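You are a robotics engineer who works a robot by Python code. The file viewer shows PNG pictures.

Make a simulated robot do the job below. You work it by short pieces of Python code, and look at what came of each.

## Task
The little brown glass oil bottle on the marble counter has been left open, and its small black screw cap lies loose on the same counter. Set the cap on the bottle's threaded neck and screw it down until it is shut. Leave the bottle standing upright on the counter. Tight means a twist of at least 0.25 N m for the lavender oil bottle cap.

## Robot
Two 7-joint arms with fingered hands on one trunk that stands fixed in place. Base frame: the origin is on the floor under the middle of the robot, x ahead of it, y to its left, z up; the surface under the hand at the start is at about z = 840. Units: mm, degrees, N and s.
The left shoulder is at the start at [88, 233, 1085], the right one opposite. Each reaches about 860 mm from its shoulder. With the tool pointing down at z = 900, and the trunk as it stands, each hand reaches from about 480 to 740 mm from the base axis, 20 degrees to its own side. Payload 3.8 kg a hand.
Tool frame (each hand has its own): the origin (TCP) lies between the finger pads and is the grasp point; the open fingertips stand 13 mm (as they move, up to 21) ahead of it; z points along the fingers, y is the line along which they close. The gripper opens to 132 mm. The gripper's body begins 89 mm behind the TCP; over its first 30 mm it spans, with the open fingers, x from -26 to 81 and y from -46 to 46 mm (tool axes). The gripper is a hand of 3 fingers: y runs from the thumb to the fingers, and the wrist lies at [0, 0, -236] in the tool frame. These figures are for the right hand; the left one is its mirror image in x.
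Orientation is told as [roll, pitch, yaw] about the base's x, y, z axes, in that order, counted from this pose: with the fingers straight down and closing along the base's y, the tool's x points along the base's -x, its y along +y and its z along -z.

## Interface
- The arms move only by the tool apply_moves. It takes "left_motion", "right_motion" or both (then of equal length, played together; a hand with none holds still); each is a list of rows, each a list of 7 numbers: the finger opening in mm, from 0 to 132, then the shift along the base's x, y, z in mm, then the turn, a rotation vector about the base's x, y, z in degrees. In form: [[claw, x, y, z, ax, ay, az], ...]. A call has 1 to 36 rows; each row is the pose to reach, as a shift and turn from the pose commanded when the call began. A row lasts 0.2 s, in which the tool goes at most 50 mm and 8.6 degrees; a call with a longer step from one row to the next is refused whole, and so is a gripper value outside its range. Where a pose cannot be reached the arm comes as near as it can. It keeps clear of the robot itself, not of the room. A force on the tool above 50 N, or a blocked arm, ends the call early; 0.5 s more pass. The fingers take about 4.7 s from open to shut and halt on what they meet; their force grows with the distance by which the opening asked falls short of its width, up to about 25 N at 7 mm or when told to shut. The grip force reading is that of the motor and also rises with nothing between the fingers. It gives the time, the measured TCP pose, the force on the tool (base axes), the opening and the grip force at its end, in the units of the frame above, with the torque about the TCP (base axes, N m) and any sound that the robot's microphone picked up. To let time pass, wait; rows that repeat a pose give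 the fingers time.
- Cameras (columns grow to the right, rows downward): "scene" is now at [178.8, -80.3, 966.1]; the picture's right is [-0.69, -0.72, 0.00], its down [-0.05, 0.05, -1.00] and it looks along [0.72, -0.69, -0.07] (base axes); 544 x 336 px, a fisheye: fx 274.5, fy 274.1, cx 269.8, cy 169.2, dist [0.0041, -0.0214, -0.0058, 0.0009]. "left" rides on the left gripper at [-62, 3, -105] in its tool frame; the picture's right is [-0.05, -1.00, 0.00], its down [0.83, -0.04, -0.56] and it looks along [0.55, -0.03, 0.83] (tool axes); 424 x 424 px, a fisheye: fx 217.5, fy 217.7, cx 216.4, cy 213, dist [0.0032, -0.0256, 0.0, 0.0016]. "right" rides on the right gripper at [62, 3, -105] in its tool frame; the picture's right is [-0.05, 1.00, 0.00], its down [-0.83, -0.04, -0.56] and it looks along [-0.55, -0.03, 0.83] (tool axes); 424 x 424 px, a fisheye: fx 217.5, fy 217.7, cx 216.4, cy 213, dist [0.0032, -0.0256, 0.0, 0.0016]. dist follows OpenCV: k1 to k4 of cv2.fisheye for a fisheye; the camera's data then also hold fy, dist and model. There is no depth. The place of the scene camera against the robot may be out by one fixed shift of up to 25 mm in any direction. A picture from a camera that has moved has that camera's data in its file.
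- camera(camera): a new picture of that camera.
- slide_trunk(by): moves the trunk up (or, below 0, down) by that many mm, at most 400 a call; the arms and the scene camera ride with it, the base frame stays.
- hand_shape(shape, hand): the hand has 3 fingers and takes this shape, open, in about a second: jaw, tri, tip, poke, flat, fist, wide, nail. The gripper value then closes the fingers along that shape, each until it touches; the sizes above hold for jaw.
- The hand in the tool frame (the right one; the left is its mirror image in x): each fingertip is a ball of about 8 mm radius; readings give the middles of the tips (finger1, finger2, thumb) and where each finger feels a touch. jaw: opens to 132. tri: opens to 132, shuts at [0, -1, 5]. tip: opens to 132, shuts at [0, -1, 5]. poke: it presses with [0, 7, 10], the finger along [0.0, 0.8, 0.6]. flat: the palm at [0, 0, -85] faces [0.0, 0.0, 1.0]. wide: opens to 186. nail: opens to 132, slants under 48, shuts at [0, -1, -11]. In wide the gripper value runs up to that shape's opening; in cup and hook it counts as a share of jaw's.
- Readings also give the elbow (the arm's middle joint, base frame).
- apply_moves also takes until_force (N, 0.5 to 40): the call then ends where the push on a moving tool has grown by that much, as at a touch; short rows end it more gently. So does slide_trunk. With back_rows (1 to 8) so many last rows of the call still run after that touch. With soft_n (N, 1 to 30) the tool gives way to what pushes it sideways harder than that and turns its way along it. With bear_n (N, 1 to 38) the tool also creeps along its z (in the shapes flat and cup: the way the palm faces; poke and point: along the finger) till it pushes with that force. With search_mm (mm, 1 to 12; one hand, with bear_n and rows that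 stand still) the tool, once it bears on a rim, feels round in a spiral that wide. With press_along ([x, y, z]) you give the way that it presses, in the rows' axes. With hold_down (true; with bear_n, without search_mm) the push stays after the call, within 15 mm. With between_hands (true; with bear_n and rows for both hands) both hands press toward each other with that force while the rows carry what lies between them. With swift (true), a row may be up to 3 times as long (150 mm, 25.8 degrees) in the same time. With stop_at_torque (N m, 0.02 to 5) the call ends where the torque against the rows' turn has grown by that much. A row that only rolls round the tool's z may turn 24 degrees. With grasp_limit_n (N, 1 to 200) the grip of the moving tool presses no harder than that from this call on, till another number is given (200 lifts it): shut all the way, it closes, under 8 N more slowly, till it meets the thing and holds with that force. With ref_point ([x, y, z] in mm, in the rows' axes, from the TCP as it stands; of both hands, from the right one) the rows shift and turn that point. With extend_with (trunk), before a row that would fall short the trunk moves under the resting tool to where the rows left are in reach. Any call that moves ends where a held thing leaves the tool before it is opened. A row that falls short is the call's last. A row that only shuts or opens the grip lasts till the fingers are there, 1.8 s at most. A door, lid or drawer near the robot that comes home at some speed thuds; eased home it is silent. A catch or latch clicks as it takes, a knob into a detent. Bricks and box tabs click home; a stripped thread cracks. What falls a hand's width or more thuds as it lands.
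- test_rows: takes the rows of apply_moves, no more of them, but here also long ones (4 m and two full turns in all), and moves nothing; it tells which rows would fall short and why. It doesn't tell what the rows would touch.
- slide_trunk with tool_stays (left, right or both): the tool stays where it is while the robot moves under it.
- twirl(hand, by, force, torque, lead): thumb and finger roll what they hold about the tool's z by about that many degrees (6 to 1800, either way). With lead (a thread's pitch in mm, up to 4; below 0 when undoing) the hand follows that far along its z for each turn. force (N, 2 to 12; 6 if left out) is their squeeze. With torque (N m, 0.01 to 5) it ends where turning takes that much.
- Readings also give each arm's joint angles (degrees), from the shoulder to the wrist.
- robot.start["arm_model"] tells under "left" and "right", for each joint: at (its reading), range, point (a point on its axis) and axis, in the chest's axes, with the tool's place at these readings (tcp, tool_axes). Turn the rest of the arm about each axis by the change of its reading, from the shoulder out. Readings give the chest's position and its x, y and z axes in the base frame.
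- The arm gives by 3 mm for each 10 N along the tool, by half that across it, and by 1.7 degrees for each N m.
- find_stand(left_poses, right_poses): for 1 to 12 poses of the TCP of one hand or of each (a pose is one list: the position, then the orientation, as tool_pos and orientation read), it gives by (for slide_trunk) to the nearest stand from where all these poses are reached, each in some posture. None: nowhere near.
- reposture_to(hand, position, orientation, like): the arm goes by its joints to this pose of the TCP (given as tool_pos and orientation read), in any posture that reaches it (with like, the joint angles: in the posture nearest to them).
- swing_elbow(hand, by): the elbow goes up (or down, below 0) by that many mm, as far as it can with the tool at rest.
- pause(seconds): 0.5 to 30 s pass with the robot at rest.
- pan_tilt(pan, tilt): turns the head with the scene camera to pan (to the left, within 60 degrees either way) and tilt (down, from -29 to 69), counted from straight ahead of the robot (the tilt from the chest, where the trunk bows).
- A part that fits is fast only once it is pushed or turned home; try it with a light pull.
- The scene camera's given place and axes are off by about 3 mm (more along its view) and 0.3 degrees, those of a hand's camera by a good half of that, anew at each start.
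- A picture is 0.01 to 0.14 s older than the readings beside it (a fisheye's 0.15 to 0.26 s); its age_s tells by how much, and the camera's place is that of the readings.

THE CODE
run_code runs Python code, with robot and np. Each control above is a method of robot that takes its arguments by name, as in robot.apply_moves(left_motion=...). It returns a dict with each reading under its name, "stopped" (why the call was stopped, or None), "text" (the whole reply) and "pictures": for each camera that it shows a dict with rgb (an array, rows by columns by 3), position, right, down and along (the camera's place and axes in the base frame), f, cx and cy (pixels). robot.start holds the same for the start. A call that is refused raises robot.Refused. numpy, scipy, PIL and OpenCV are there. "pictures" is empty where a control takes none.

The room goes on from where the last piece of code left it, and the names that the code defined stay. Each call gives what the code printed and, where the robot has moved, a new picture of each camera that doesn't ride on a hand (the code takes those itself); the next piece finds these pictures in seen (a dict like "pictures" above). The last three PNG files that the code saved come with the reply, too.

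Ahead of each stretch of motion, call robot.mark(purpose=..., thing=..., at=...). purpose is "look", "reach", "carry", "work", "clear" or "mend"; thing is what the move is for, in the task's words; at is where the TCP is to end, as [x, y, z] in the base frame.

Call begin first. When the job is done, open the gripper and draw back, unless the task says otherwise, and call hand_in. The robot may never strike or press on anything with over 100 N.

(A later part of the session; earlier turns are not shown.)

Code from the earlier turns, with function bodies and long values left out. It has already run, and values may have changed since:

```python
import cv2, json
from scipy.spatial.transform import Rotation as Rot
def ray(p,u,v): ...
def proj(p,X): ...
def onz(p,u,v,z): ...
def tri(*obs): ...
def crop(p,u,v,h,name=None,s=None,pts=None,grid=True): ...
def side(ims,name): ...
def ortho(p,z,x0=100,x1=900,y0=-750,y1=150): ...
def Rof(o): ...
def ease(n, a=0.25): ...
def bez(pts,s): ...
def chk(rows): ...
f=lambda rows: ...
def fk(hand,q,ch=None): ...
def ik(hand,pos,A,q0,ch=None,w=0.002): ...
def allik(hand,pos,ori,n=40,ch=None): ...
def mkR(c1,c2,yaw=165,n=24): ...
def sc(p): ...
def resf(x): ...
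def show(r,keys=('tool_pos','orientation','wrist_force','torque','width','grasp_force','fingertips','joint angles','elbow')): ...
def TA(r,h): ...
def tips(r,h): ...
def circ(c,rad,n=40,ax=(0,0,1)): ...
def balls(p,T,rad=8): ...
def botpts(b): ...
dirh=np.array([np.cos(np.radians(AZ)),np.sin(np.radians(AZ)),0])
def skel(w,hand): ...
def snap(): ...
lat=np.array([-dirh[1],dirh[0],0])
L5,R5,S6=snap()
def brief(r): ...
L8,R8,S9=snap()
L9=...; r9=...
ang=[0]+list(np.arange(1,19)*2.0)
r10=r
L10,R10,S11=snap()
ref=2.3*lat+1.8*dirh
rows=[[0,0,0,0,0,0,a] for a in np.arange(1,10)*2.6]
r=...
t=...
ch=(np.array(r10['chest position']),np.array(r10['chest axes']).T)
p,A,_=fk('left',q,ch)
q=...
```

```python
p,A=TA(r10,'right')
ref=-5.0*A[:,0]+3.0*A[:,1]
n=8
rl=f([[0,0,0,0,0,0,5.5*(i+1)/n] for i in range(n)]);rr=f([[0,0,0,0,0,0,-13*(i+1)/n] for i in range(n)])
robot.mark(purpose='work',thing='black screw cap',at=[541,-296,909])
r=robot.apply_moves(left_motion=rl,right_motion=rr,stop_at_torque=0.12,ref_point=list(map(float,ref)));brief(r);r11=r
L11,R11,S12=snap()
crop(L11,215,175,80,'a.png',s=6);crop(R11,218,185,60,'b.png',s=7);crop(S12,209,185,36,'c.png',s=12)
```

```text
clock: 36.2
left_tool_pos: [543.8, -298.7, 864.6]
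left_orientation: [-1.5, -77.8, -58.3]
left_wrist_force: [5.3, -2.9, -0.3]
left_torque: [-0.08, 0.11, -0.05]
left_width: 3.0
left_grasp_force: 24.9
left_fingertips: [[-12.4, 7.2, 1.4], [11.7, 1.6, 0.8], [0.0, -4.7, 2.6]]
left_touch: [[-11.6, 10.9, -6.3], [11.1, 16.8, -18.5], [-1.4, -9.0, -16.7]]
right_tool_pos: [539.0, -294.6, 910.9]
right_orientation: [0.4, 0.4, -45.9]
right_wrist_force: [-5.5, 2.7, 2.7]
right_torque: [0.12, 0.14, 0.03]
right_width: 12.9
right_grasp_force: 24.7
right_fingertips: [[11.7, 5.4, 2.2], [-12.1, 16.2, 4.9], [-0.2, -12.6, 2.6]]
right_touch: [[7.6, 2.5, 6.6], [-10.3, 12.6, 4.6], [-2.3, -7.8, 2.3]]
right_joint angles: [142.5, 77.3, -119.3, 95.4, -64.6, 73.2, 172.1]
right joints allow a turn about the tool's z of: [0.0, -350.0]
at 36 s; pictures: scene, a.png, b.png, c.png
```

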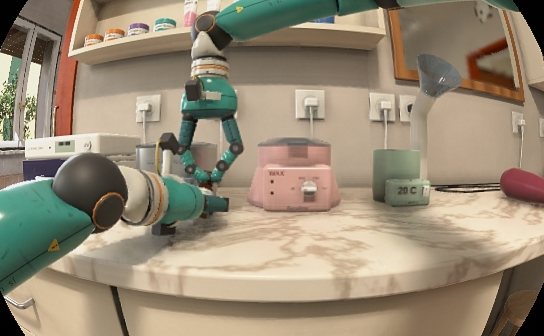

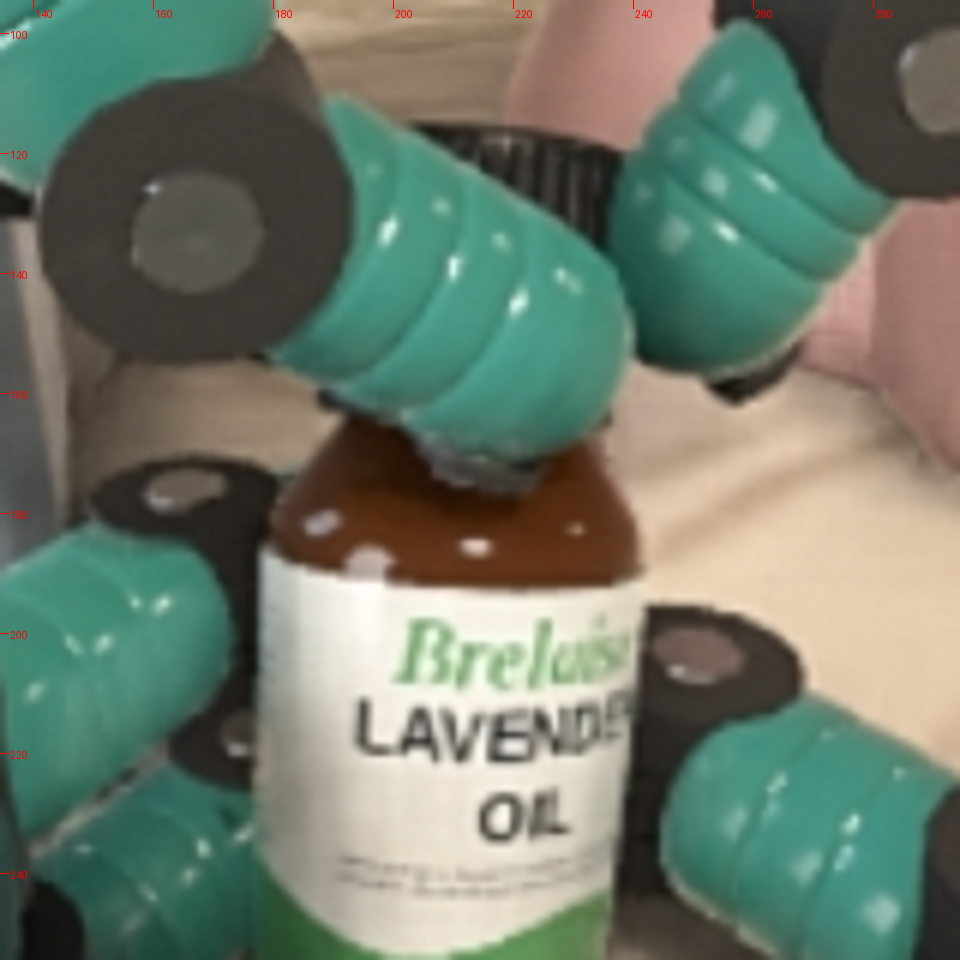

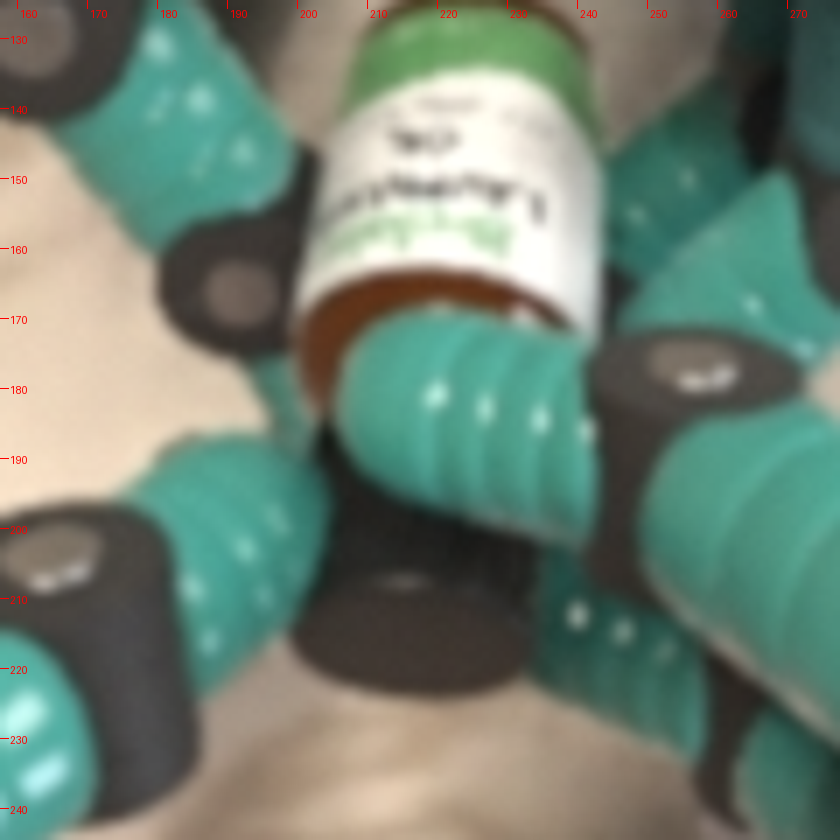

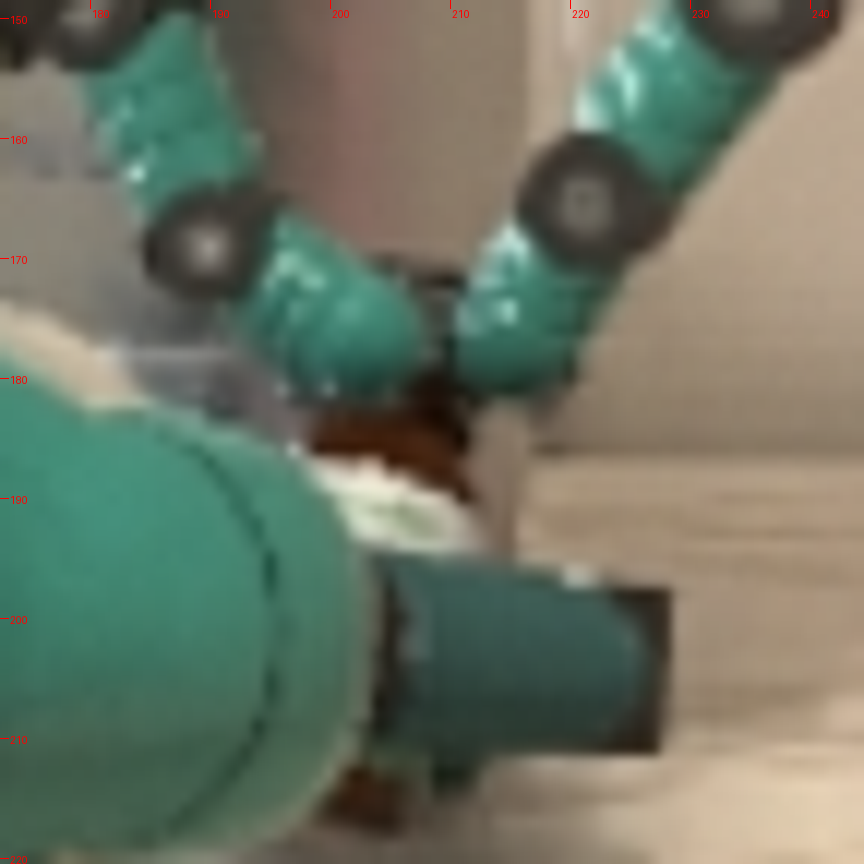

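```python
crop(L11,212,200,110,'a.png',s=5);crop(R11,220,175,65,'b.png',s=8);crop(S12,190,185,70,'c.png',s=7)
print(r11['text'])
```

```text
clock: 36.2
left_tool_pos: [543.8, -298.7, 864.6]
left_orientation: [-1.5, -77.8, -58.3]
left_wrist_force: [5.3, -2.9, -0.3]
left_torque: [-0.08, 0.11, -0.05]
left_width: 3.0
left_grasp_force: 24.9
left_shape: jaw
left_fingertips: [[-12.4, 7.2, 1.4], [11.7, 1.6, 0.8], [0.0, -4.7, 2.6]]
left_touch: [[-11.6, 10.9, -6.3], [11.1, 16.8, -18.5], [-1.4, -9.0, -16.7]]
left_joint angles: [74.5, 4.7, -48.0, 82.6, -163.3, 31.1, -68.4]
left_elbow: [312.7, 169.7, 851.8]
right_tool_pos: [539.0, -294.6, 910.9]
right_orientation: [0.4, 0.4, -45.9]
right_wrist_force: [-5.5, 2.7, 2.7]
right_torque: [0.12, 0.14, 0.03]
right_width: 12.9
right_grasp_force: 24.7
right_shape: jaw
right_fingertips: [[11.7, 5.4, 2.2], [-12.1, 16.2, 4.9], [-0.2, -12.6, 2.6]]
right_touch: [[7.6, 2.5, 6.6], [-10.3, 12.6, 4.6], [-2.3, -7.8, 2.3]]
right_joint angles: [142.5, 77.3, -119.3, 95.4, -64.6, 73.2, 172.1]
right_elbow: [289.6, -445.9, 1219.7]
left joints allow a turn about the tool's z of: [100.0, -80.0]
right joints allow a turn about the tool's z of: [0.0, -350.0]
trunk travel left (down, up): [-372.0, 109.0]
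chest position: [42.0, 0.6, 1072.0]
chest axes: [[0.8909, 0.0, -0.4542], [0.0, 1.0, 0.0], [0.4542, 0.0, 0.8909]]
head pan, tilt: [-43.6, 3.9]
at 36 s; pictures: a.png, b.png, c.png
```

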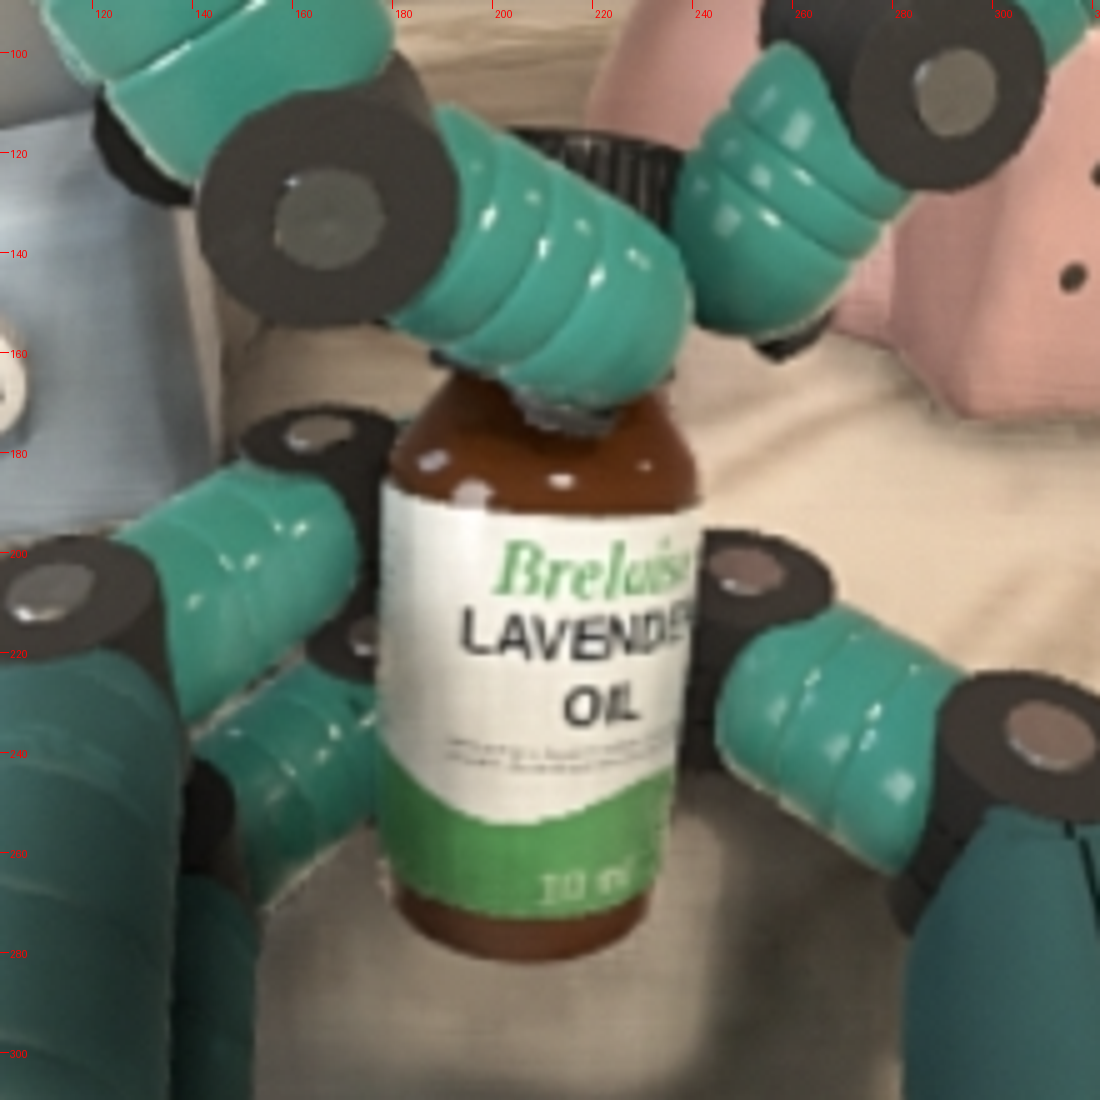

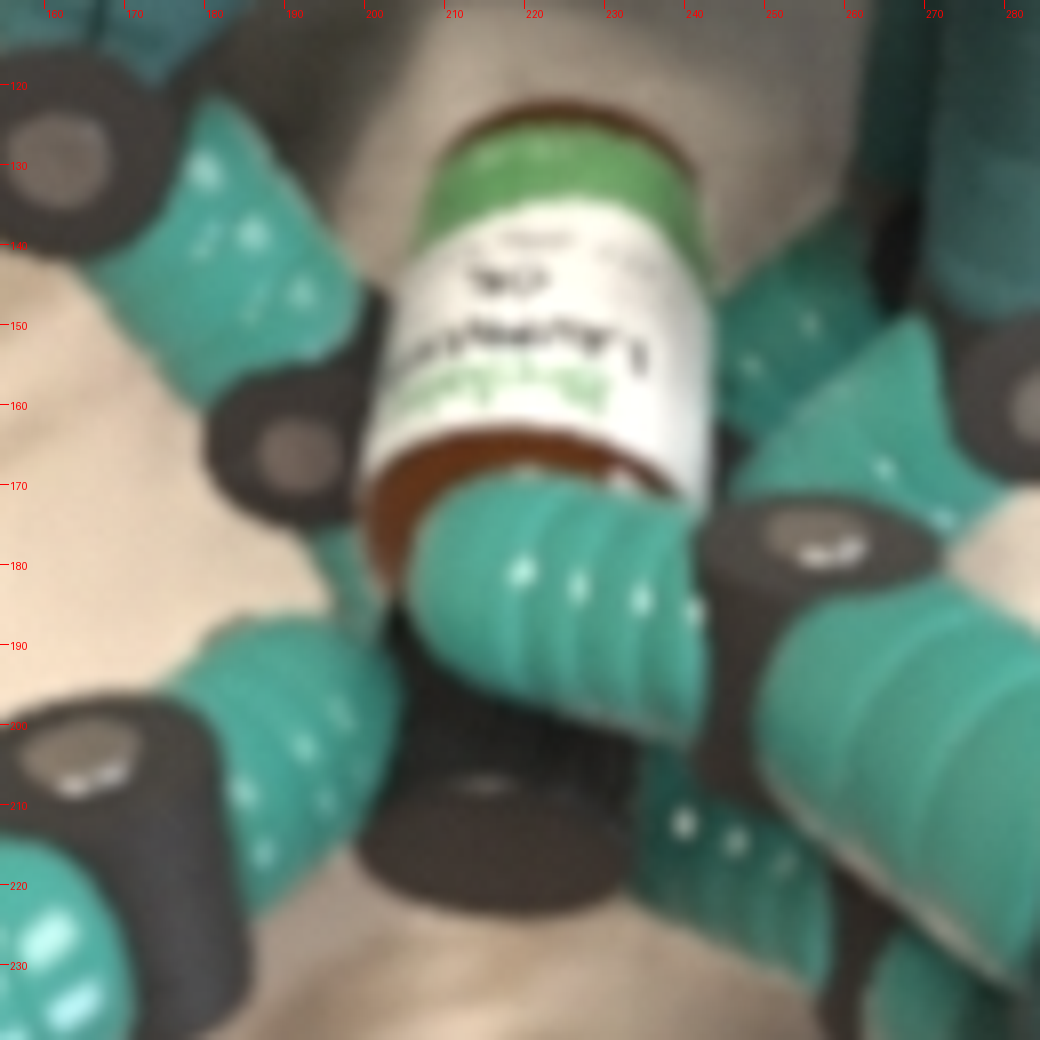

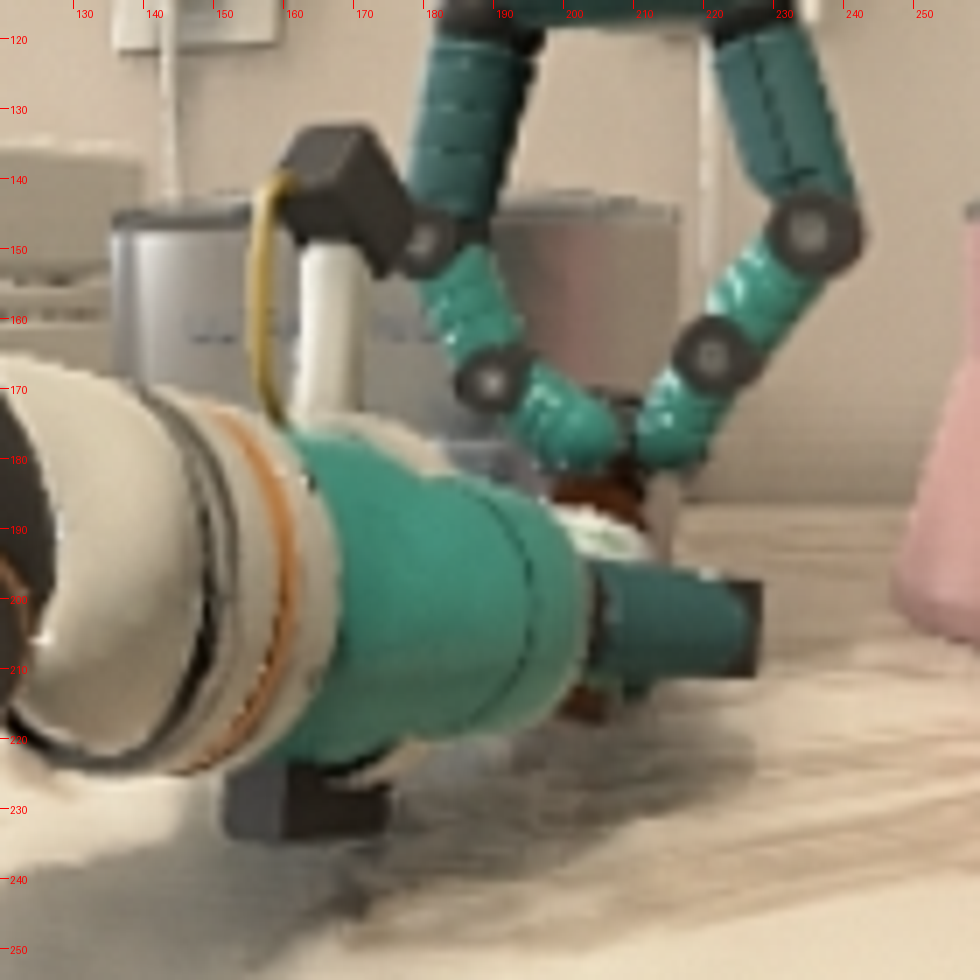

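```python
robot.mark(purpose='mend',thing='oil bottle',at=[541,-297,867])
S=ease(7,0.3)
rows=[[min(46,10+6*(i+1)),*(np.array([-1.5,1.0,1.0])*s),0,0,-6*s] for i,s in enumerate(S)]
r=robot.apply_moves(left_motion=f(rows));brief(r);r12=r
L12,R12,S13=snap()
crop(L12,212,200,110,'a.png',s=5);crop(R12,220,175,65,'b.png',s=8);crop(S13,205,190,40,'c.png',s=12)
```

```text
clock: 38.5
left_tool_pos: [538.3, -299.0, 866.6]
left_orientation: [-1.0, -78.1, -64.5]
left_wrist_force: [0.4, 0.3, -0.4]
left_torque: [-0.02, 0.0, 0.01]
left_width: 45.9
left_grasp_force: 0.0
left_fingertips: [[-12.3, 30.9, 4.9], [11.2, 32.4, 4.9], [-0.6, -33.1, 3.4]]
right_tool_pos: [541.2, -294.5, 910.0]
right_orientation: [0.4, 0.1, -45.8]
right_wrist_force: [-0.2, 0.2, 2.4]
right_torque: [0.04, 0.0, -0.03]
right_width: 11.7
right_grasp_force: 25.3
right_fingertips: [[12.5, 5.7, 4.5], [-11.9, 16.6, 4.5], [-0.1, -12.1, 2.1]]
right_touch: [[5.5, 4.2, 5.2], [-10.2, 12.8, 4.8], [-2.3, -6.3, 2.6]]
right_joint angles: [142.5, 77.2, -119.4, 95.4, -65.0, 73.1, 172.1]
at 38 s; pictures: scene, a.png, b.png, c.png
```

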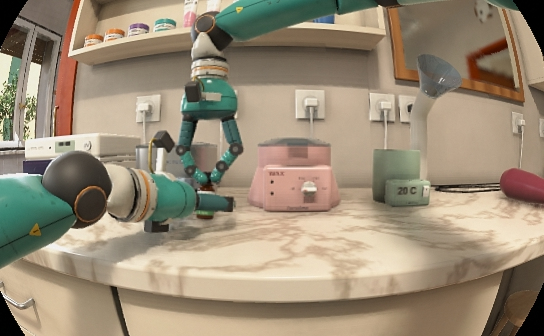

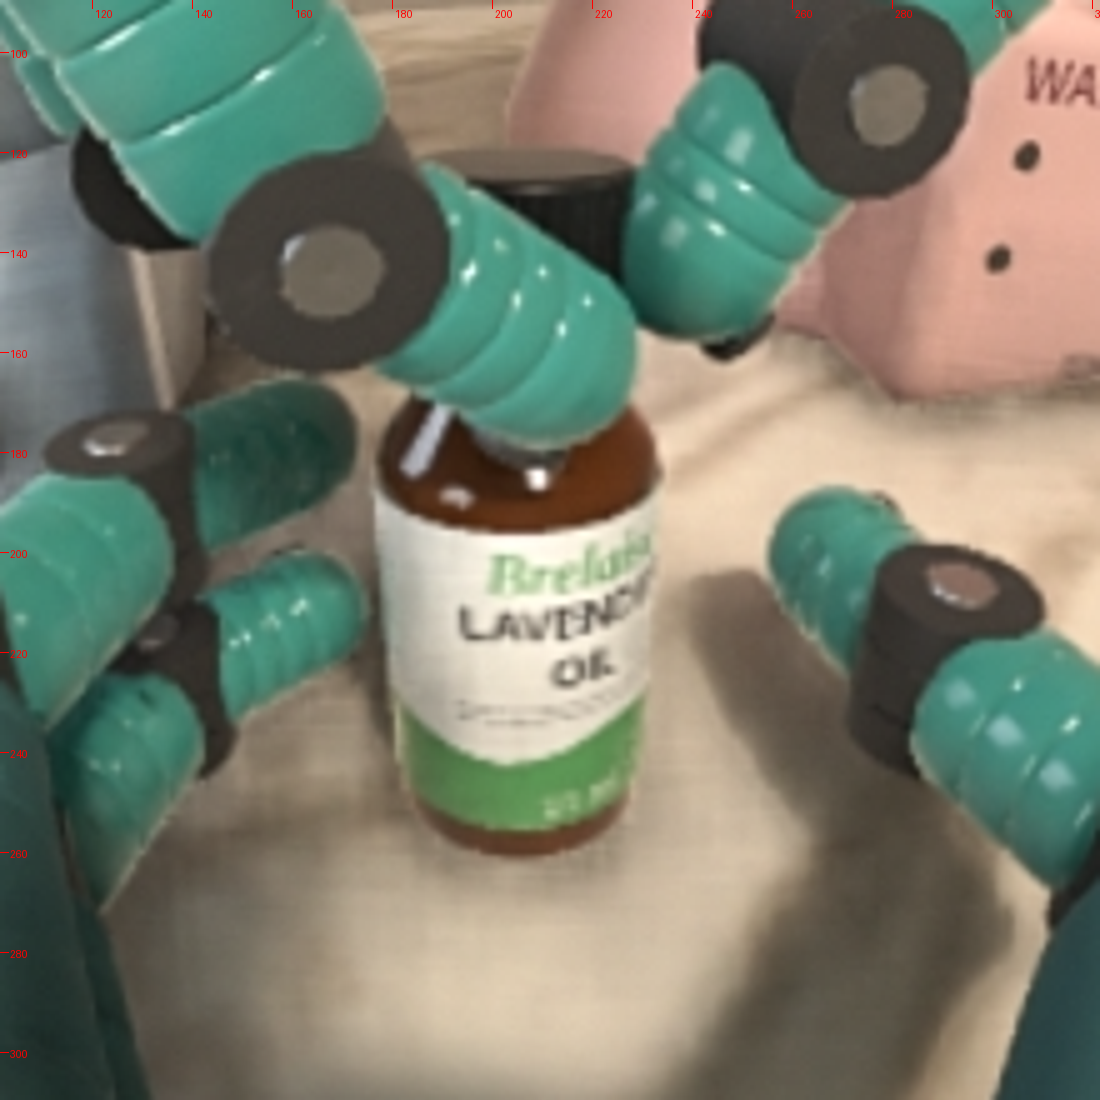

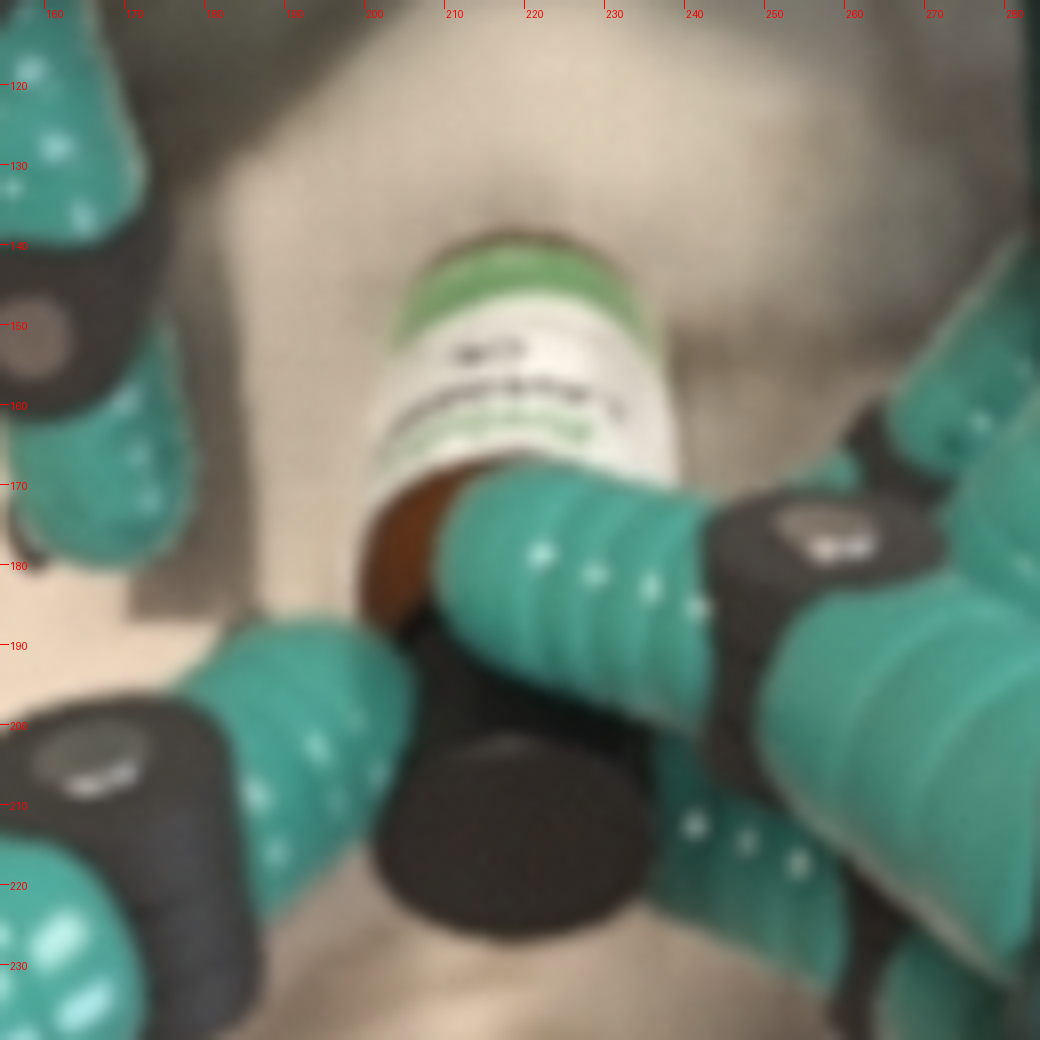

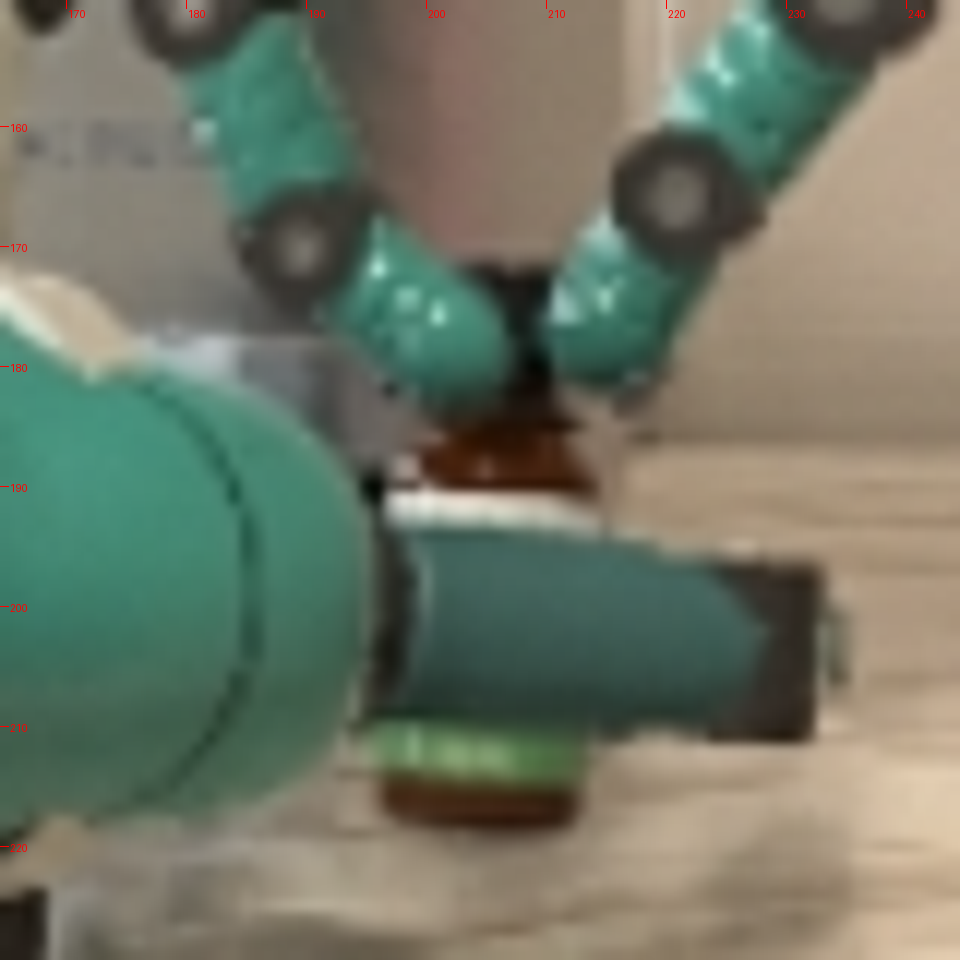

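```python
side([crop(x,215,210,60,s=5) for x in (L8,L9,L10)],'a.png')
def shift(a,b,box):
    u0,v0,u1,v1=box
    A=cv2.cvtColor(a['rgb'],cv2.COLOR_RGB2GRAY).astype(np.float32);Bm=cv2.cvtColor(b['rgb'],cv2.COLOR_RGB2GRAY).astype(np.float32)
    hp=lambda x:np.log(x+10)-cv2.GaussianBlur(np.log(x+10),(0,0),3)
    A=hp(A);Bm=hp(Bm)
    up=lambda x:cv2.resize(x,None,fx=8,fy=8,interpolation=cv2.INTER_CUBIC)
    m=cv2.matchTemplate(up(Bm[v0-8:v1+8,u0-8:u1+8]),up(A[v0:v1,u0:u1]),cv2.TM_CCOEFF_NORMED)
    _,mx,_,loc=cv2.minMaxLoc(m);return (np.array(loc)/8-8),round(mx,2)
for nme,box in (('text',(212,200,229,218)),('thumbjoint',(258,196,286,214)),('upjoint',(135,172,160,184)),('lowjoint',(140,210,162,224)),('base',(195,238,228,250))):
    print(nme,[shift(L5,x,box) for x in (L8,L9,L10)])
ct,e=tri((L12,206.5,123.5),(R12,219,214));print(ct,e)
sh,e=tri((L12,205.5,186.5),(R12,219.5,182.5));print(sh,e)
bs,e=tri((L12,205,248),(R12,219.3,152));print(bs,e)
ax=(ct-bs)/np.linalg.norm(ct-bs);print(ax,np.degrees(np.arccos(ax[2])),np.linalg.norm(ct-bs))
def bot2(bs,ax): return np.vstack([circ(bs,13,ax=ax),circ(bs+ax*41.5,14.5,ax=ax),circ(bs+ax*72,10.6,ax=ax)])
side([crop(L12,207,190,80,s=4,pts=bot2(bs,ax)),crop(R12,220,180,53,s=6,pts=bot2(bs,ax)),crop(S13,205,195,32,s=10,pts=bot2(bs,ax))],'b.png')
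```

```text
text [(array([ 0.  , -0.12]), 0.97), (array([-1.12,  0.12]), 0.96), (array([-3.25, -0.75]), 0.87)]
thumbjoint [(array([-0.12,  0.  ]), 0.99), (array([-0.25,  0.12]), 0.98), (array([-0.5 ,  0.12]), 0.98)]
upjoint [(array([0.12, 0.  ]), 0.97), (array([-0.5,  0. ]), 0.92), (array([-0.75,  0.12]), 0.88)]
lowjoint [(array([0.12, 0.  ]), 0.97), (array([0., 0.]), 0.95), (array([-0.25, -0.12]), 0.91)]
base [(array([0.12, 0.25]), 0.98), (array([0.12, 0.38]), 0.98), (array([0.  , 0.62]), 0.96)]
[ 546.52 -300.25  911.99] [0.13, 0.13]
[ 544.87 -297.31  877.04] [0.43, 0.43]
[ 540.71 -290.95  830.39] [0.08, 0.08]
[ 0.07 -0.11  0.99] 7.655993371881911 82.33622180699693
at 38 s; pictures: a.png, b.png
```

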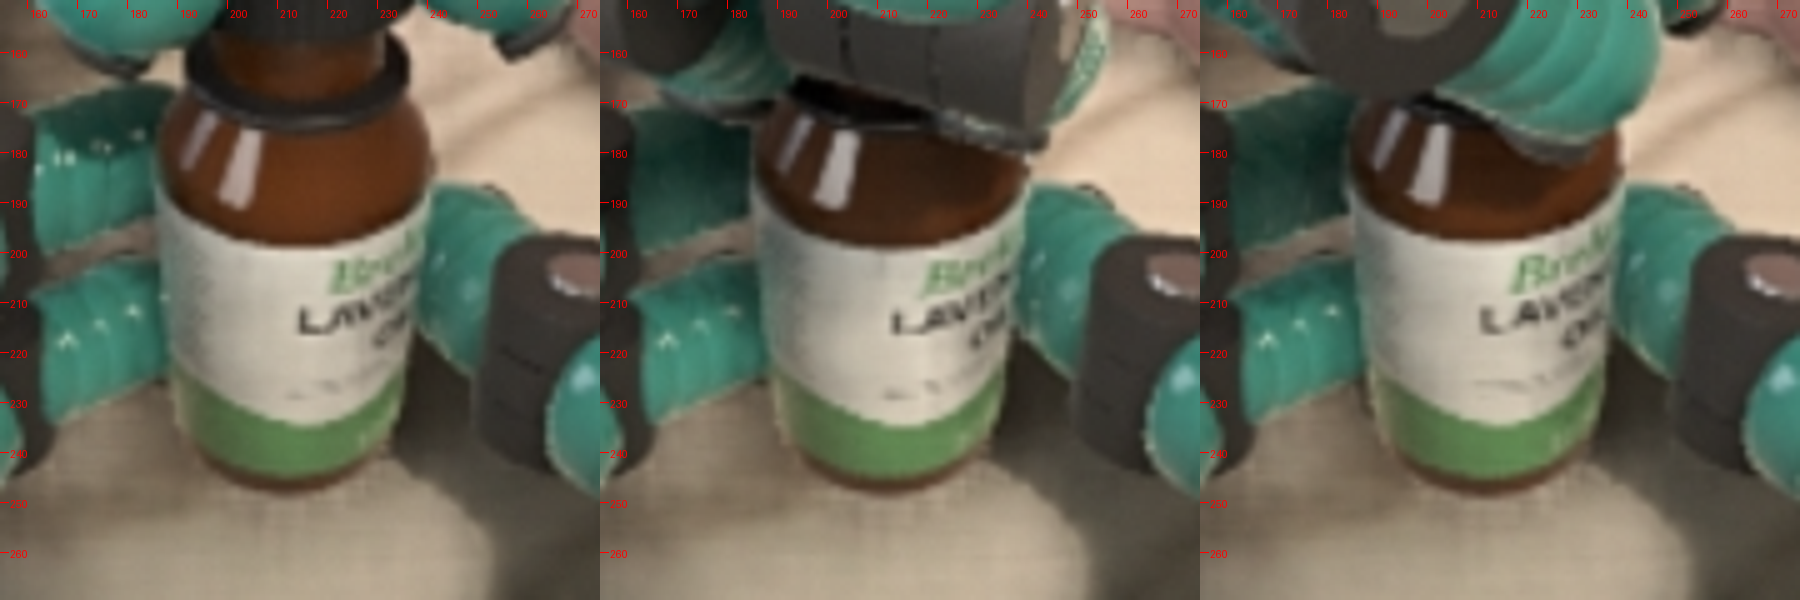

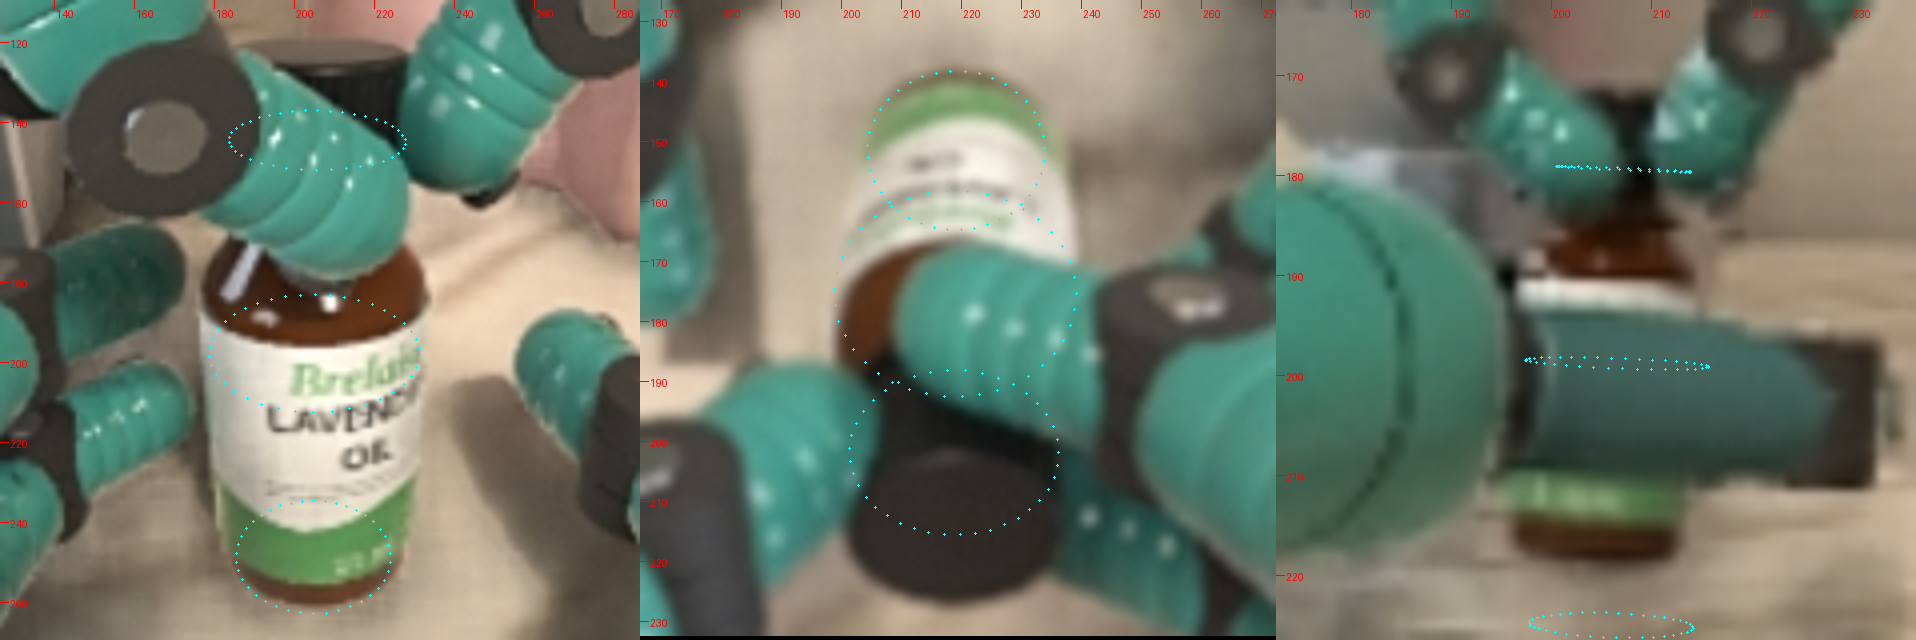

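```python
p,A=TA(r12,'right')
dd=np.array([np.cos(np.radians(-58)),np.sin(np.radians(-58)),0])
axb=np.sin(np.radians(10.3))*dd+np.cos(np.radians(10.3))*np.array([0,0,1.])
k=np.cross(axb,[0,0,1.]);k/=np.linalg.norm(k)
ref=ct-p;print(ref)
rows=[]
for s,z in zip([0.05,0.22,0.45,0.68,0.88,1,1],[2,3,3,2.5,1.5,0.3,-0.6]):
    Rr=Rot.from_rotvec([0,0,25*s],degrees=True)*Rot.from_rotvec(k*10.3*s,degrees=True)
    rows.append([0,-3.8*s,-3.0*s,z,*Rr.as_rotvec(degrees=True)])
print(chk(rows),robot.test_rows(right_motion=f(rows))['text'])
robot.mark(purpose='mend',thing='oil bottle',at=[535,-300,909])
r=robot.apply_moves(right_motion=f(rows),ref_point=list(map(float,ref)));brief(r);r13=r
L13,R13,S14=snap()
crop(L13,212,200,110,'a.png',s=5);crop(R13,220,175,65,'b.png',s=6);crop(S14,205,190,40,'c.png',s=12)
```

```text
[ 5.32 -5.75  1.99]
(np.float64(2.014596733840299), np.float64(6.218516694159943)) every row is in reach
right fingertips at the last pose, as now bent (base frame): [[529.0, -289.0, 902.0], [555.0, -287.0, 905.0], [533.0, -310.0, 907.0]]
clock: 40.4
left_tool_pos: [538.5, -298.8, 866.7]
left_orientation: [-1.0, -78.1, -64.4]
left_wrist_force: [0.5, -0.4, 0.7]
left_torque: [0.0, 0.01, -0.01]
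left_width: 45.8
left_grasp_force: 0.1
left_fingertips: [[-12.3, 30.9, 4.9], [11.7, 31.2, 4.8], [-0.6, -33.1, 3.4]]
right_tool_pos: [536.0, -301.9, 907.7]
right_orientation: [-2.1, -10.2, -20.9]
right_wrist_force: [0.1, -1.0, 2.7]
right_torque: [0.03, -0.01, 0.02]
right_width: 11.6
right_grasp_force: 24.6
right_fingertips: [[12.4, 5.8, 5.1], [-11.9, 16.6, 4.5], [-0.1, -12.1, 2.1]]
right_touch: [[4.0, 5.1, 5.0], [-9.4, 12.9, 4.8], [-2.3, -6.6, 3.1]]
right_joint angles: [144.0, 80.8, -118.9, 106.2, -78.9, 70.3, 158.7]
right joints allow a turn about the tool's z of: [10.0, -330.0]
at 40 s; pictures: scene, a.png, b.png, c.png
```

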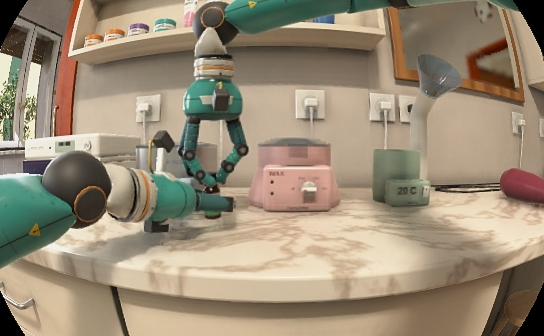

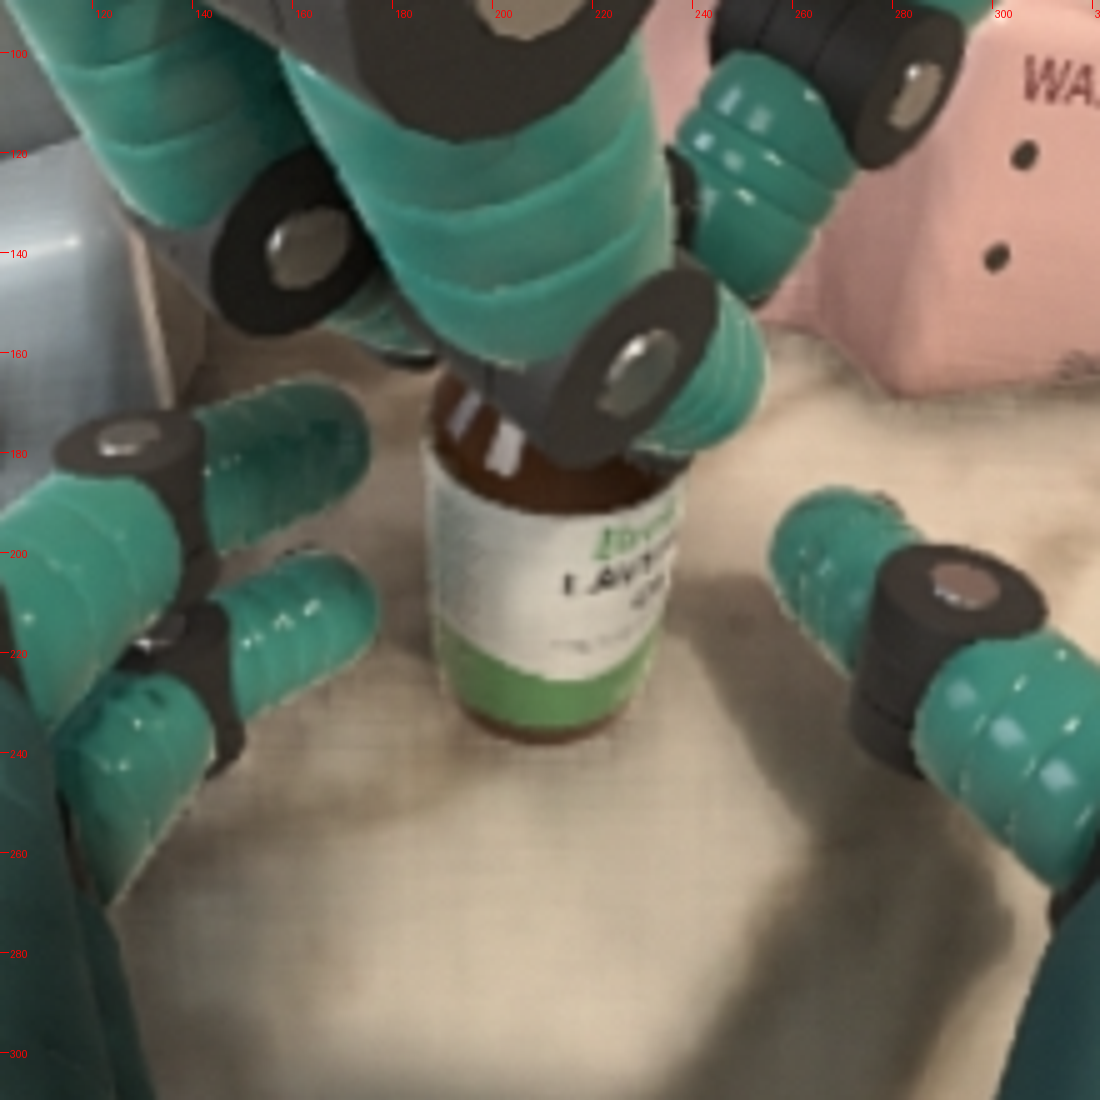

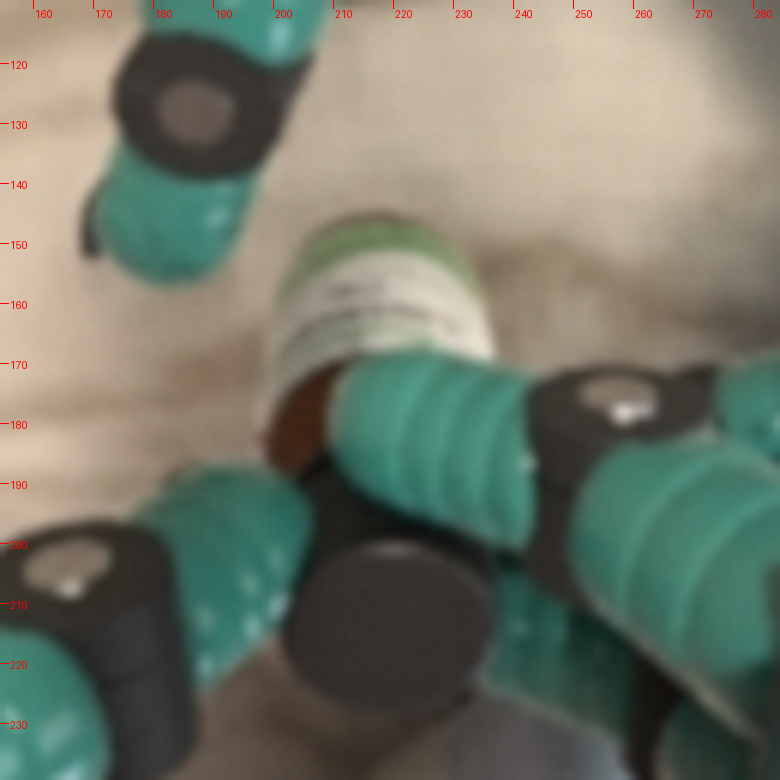

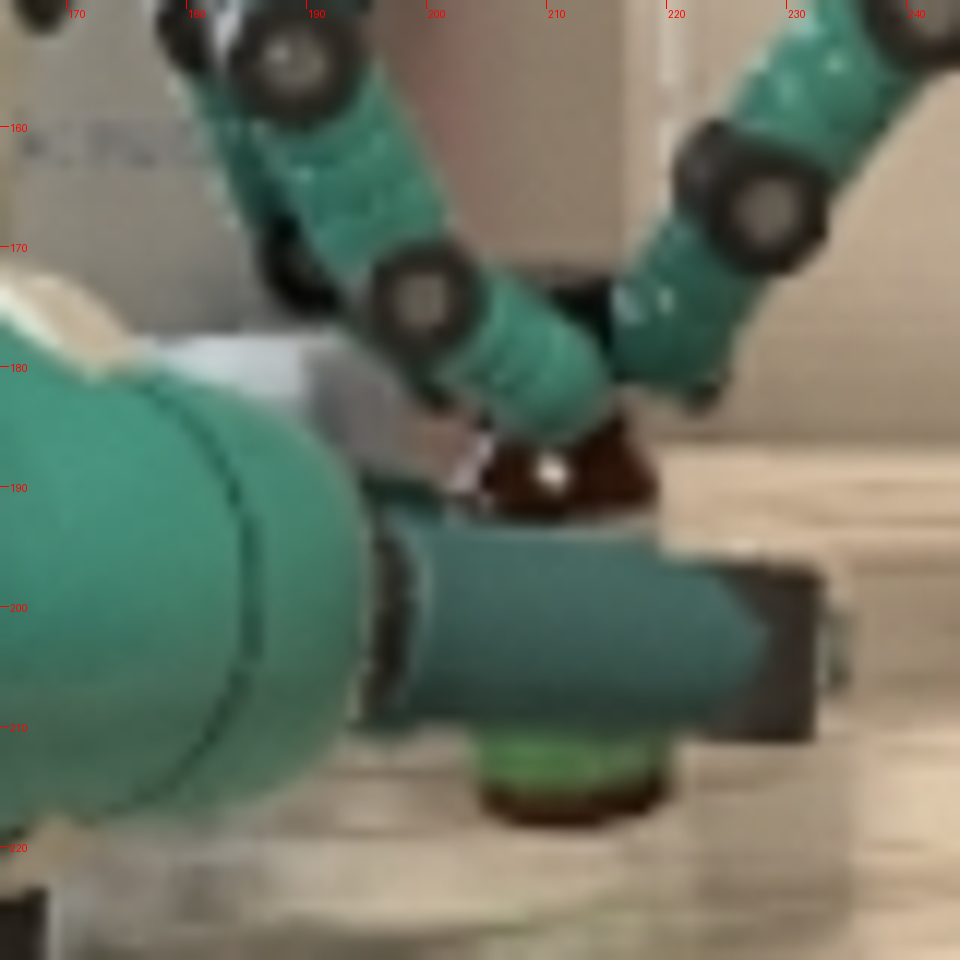

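```python
p,A=TA(r13,'right')
Rc=Rof(r13['right_orientation']);Rt=Rof([0,0,65]);rv=(Rt*Rc.inv()).as_rotvec(degrees=True)
T=np.array([545.2,-304.2,910.]);d=T-p
rows=[[26,0,0,0,0,0,0]]+[[32,*(d*min(1,s*2)),*(rv*s)] for s in ease(13,0.18)]
print(chk(rows),robot.test_rows(right_motion=f(rows))['text'])
robot.mark(purpose='mend',thing='black screw cap',at=list(map(float,T)))
r=robot.apply_moves(right_motion=f(rows));brief(r);r14=r
L14,R14,S15=snap()
crop(L14,212,180,100,'a.png',s=5);crop(R14,220,185,70,'b.png',s=7);crop(S15,205,190,40,'c.png',s=12)
```

```text
(np.float64(1.8223377636134144), np.float64(8.085639052806899)) every row is in reach
right fingertips at the last pose, as now bent (base frame): [[534.0, -312.0, 904.0], [534.0, -286.0, 904.0], [555.0, -309.0, 907.0]]
clock: 44.5
left_tool_pos: [538.8, -298.9, 867.0]
left_orientation: [-1.1, -78.2, -64.5]
left_wrist_force: [-0.3, 0.2, -0.2]
left_torque: [0.0, -0.02, 0.0]
left_width: 45.8
left_grasp_force: 0.1
left_fingertips: [[-12.3, 30.9, 4.9], [11.7, 31.2, 4.8], [-0.6, -33.1, 3.4]]
right_tool_pos: [544.6, -303.8, 909.4]
right_orientation: [0.4, 0.1, 65.1]
right_wrist_force: [0.4, 0.2, 0.4]
right_torque: [-0.02, 0.0, -0.02]
right_width: 31.4
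right_grasp_force: 0.2
right_fingertips: [[11.9, 24.2, 5.2], [-11.2, 24.2, 5.2], [0.4, -25.4, 3.7]]
right_joint angles: [135.3, 78.7, -109.7, 93.6, -68.5, 77.9, 61.2]
right joints allow a turn about the tool's z of: [110.0, -230.0]
at 44 s; pictures: scene, a.png, b.png, c.png
```

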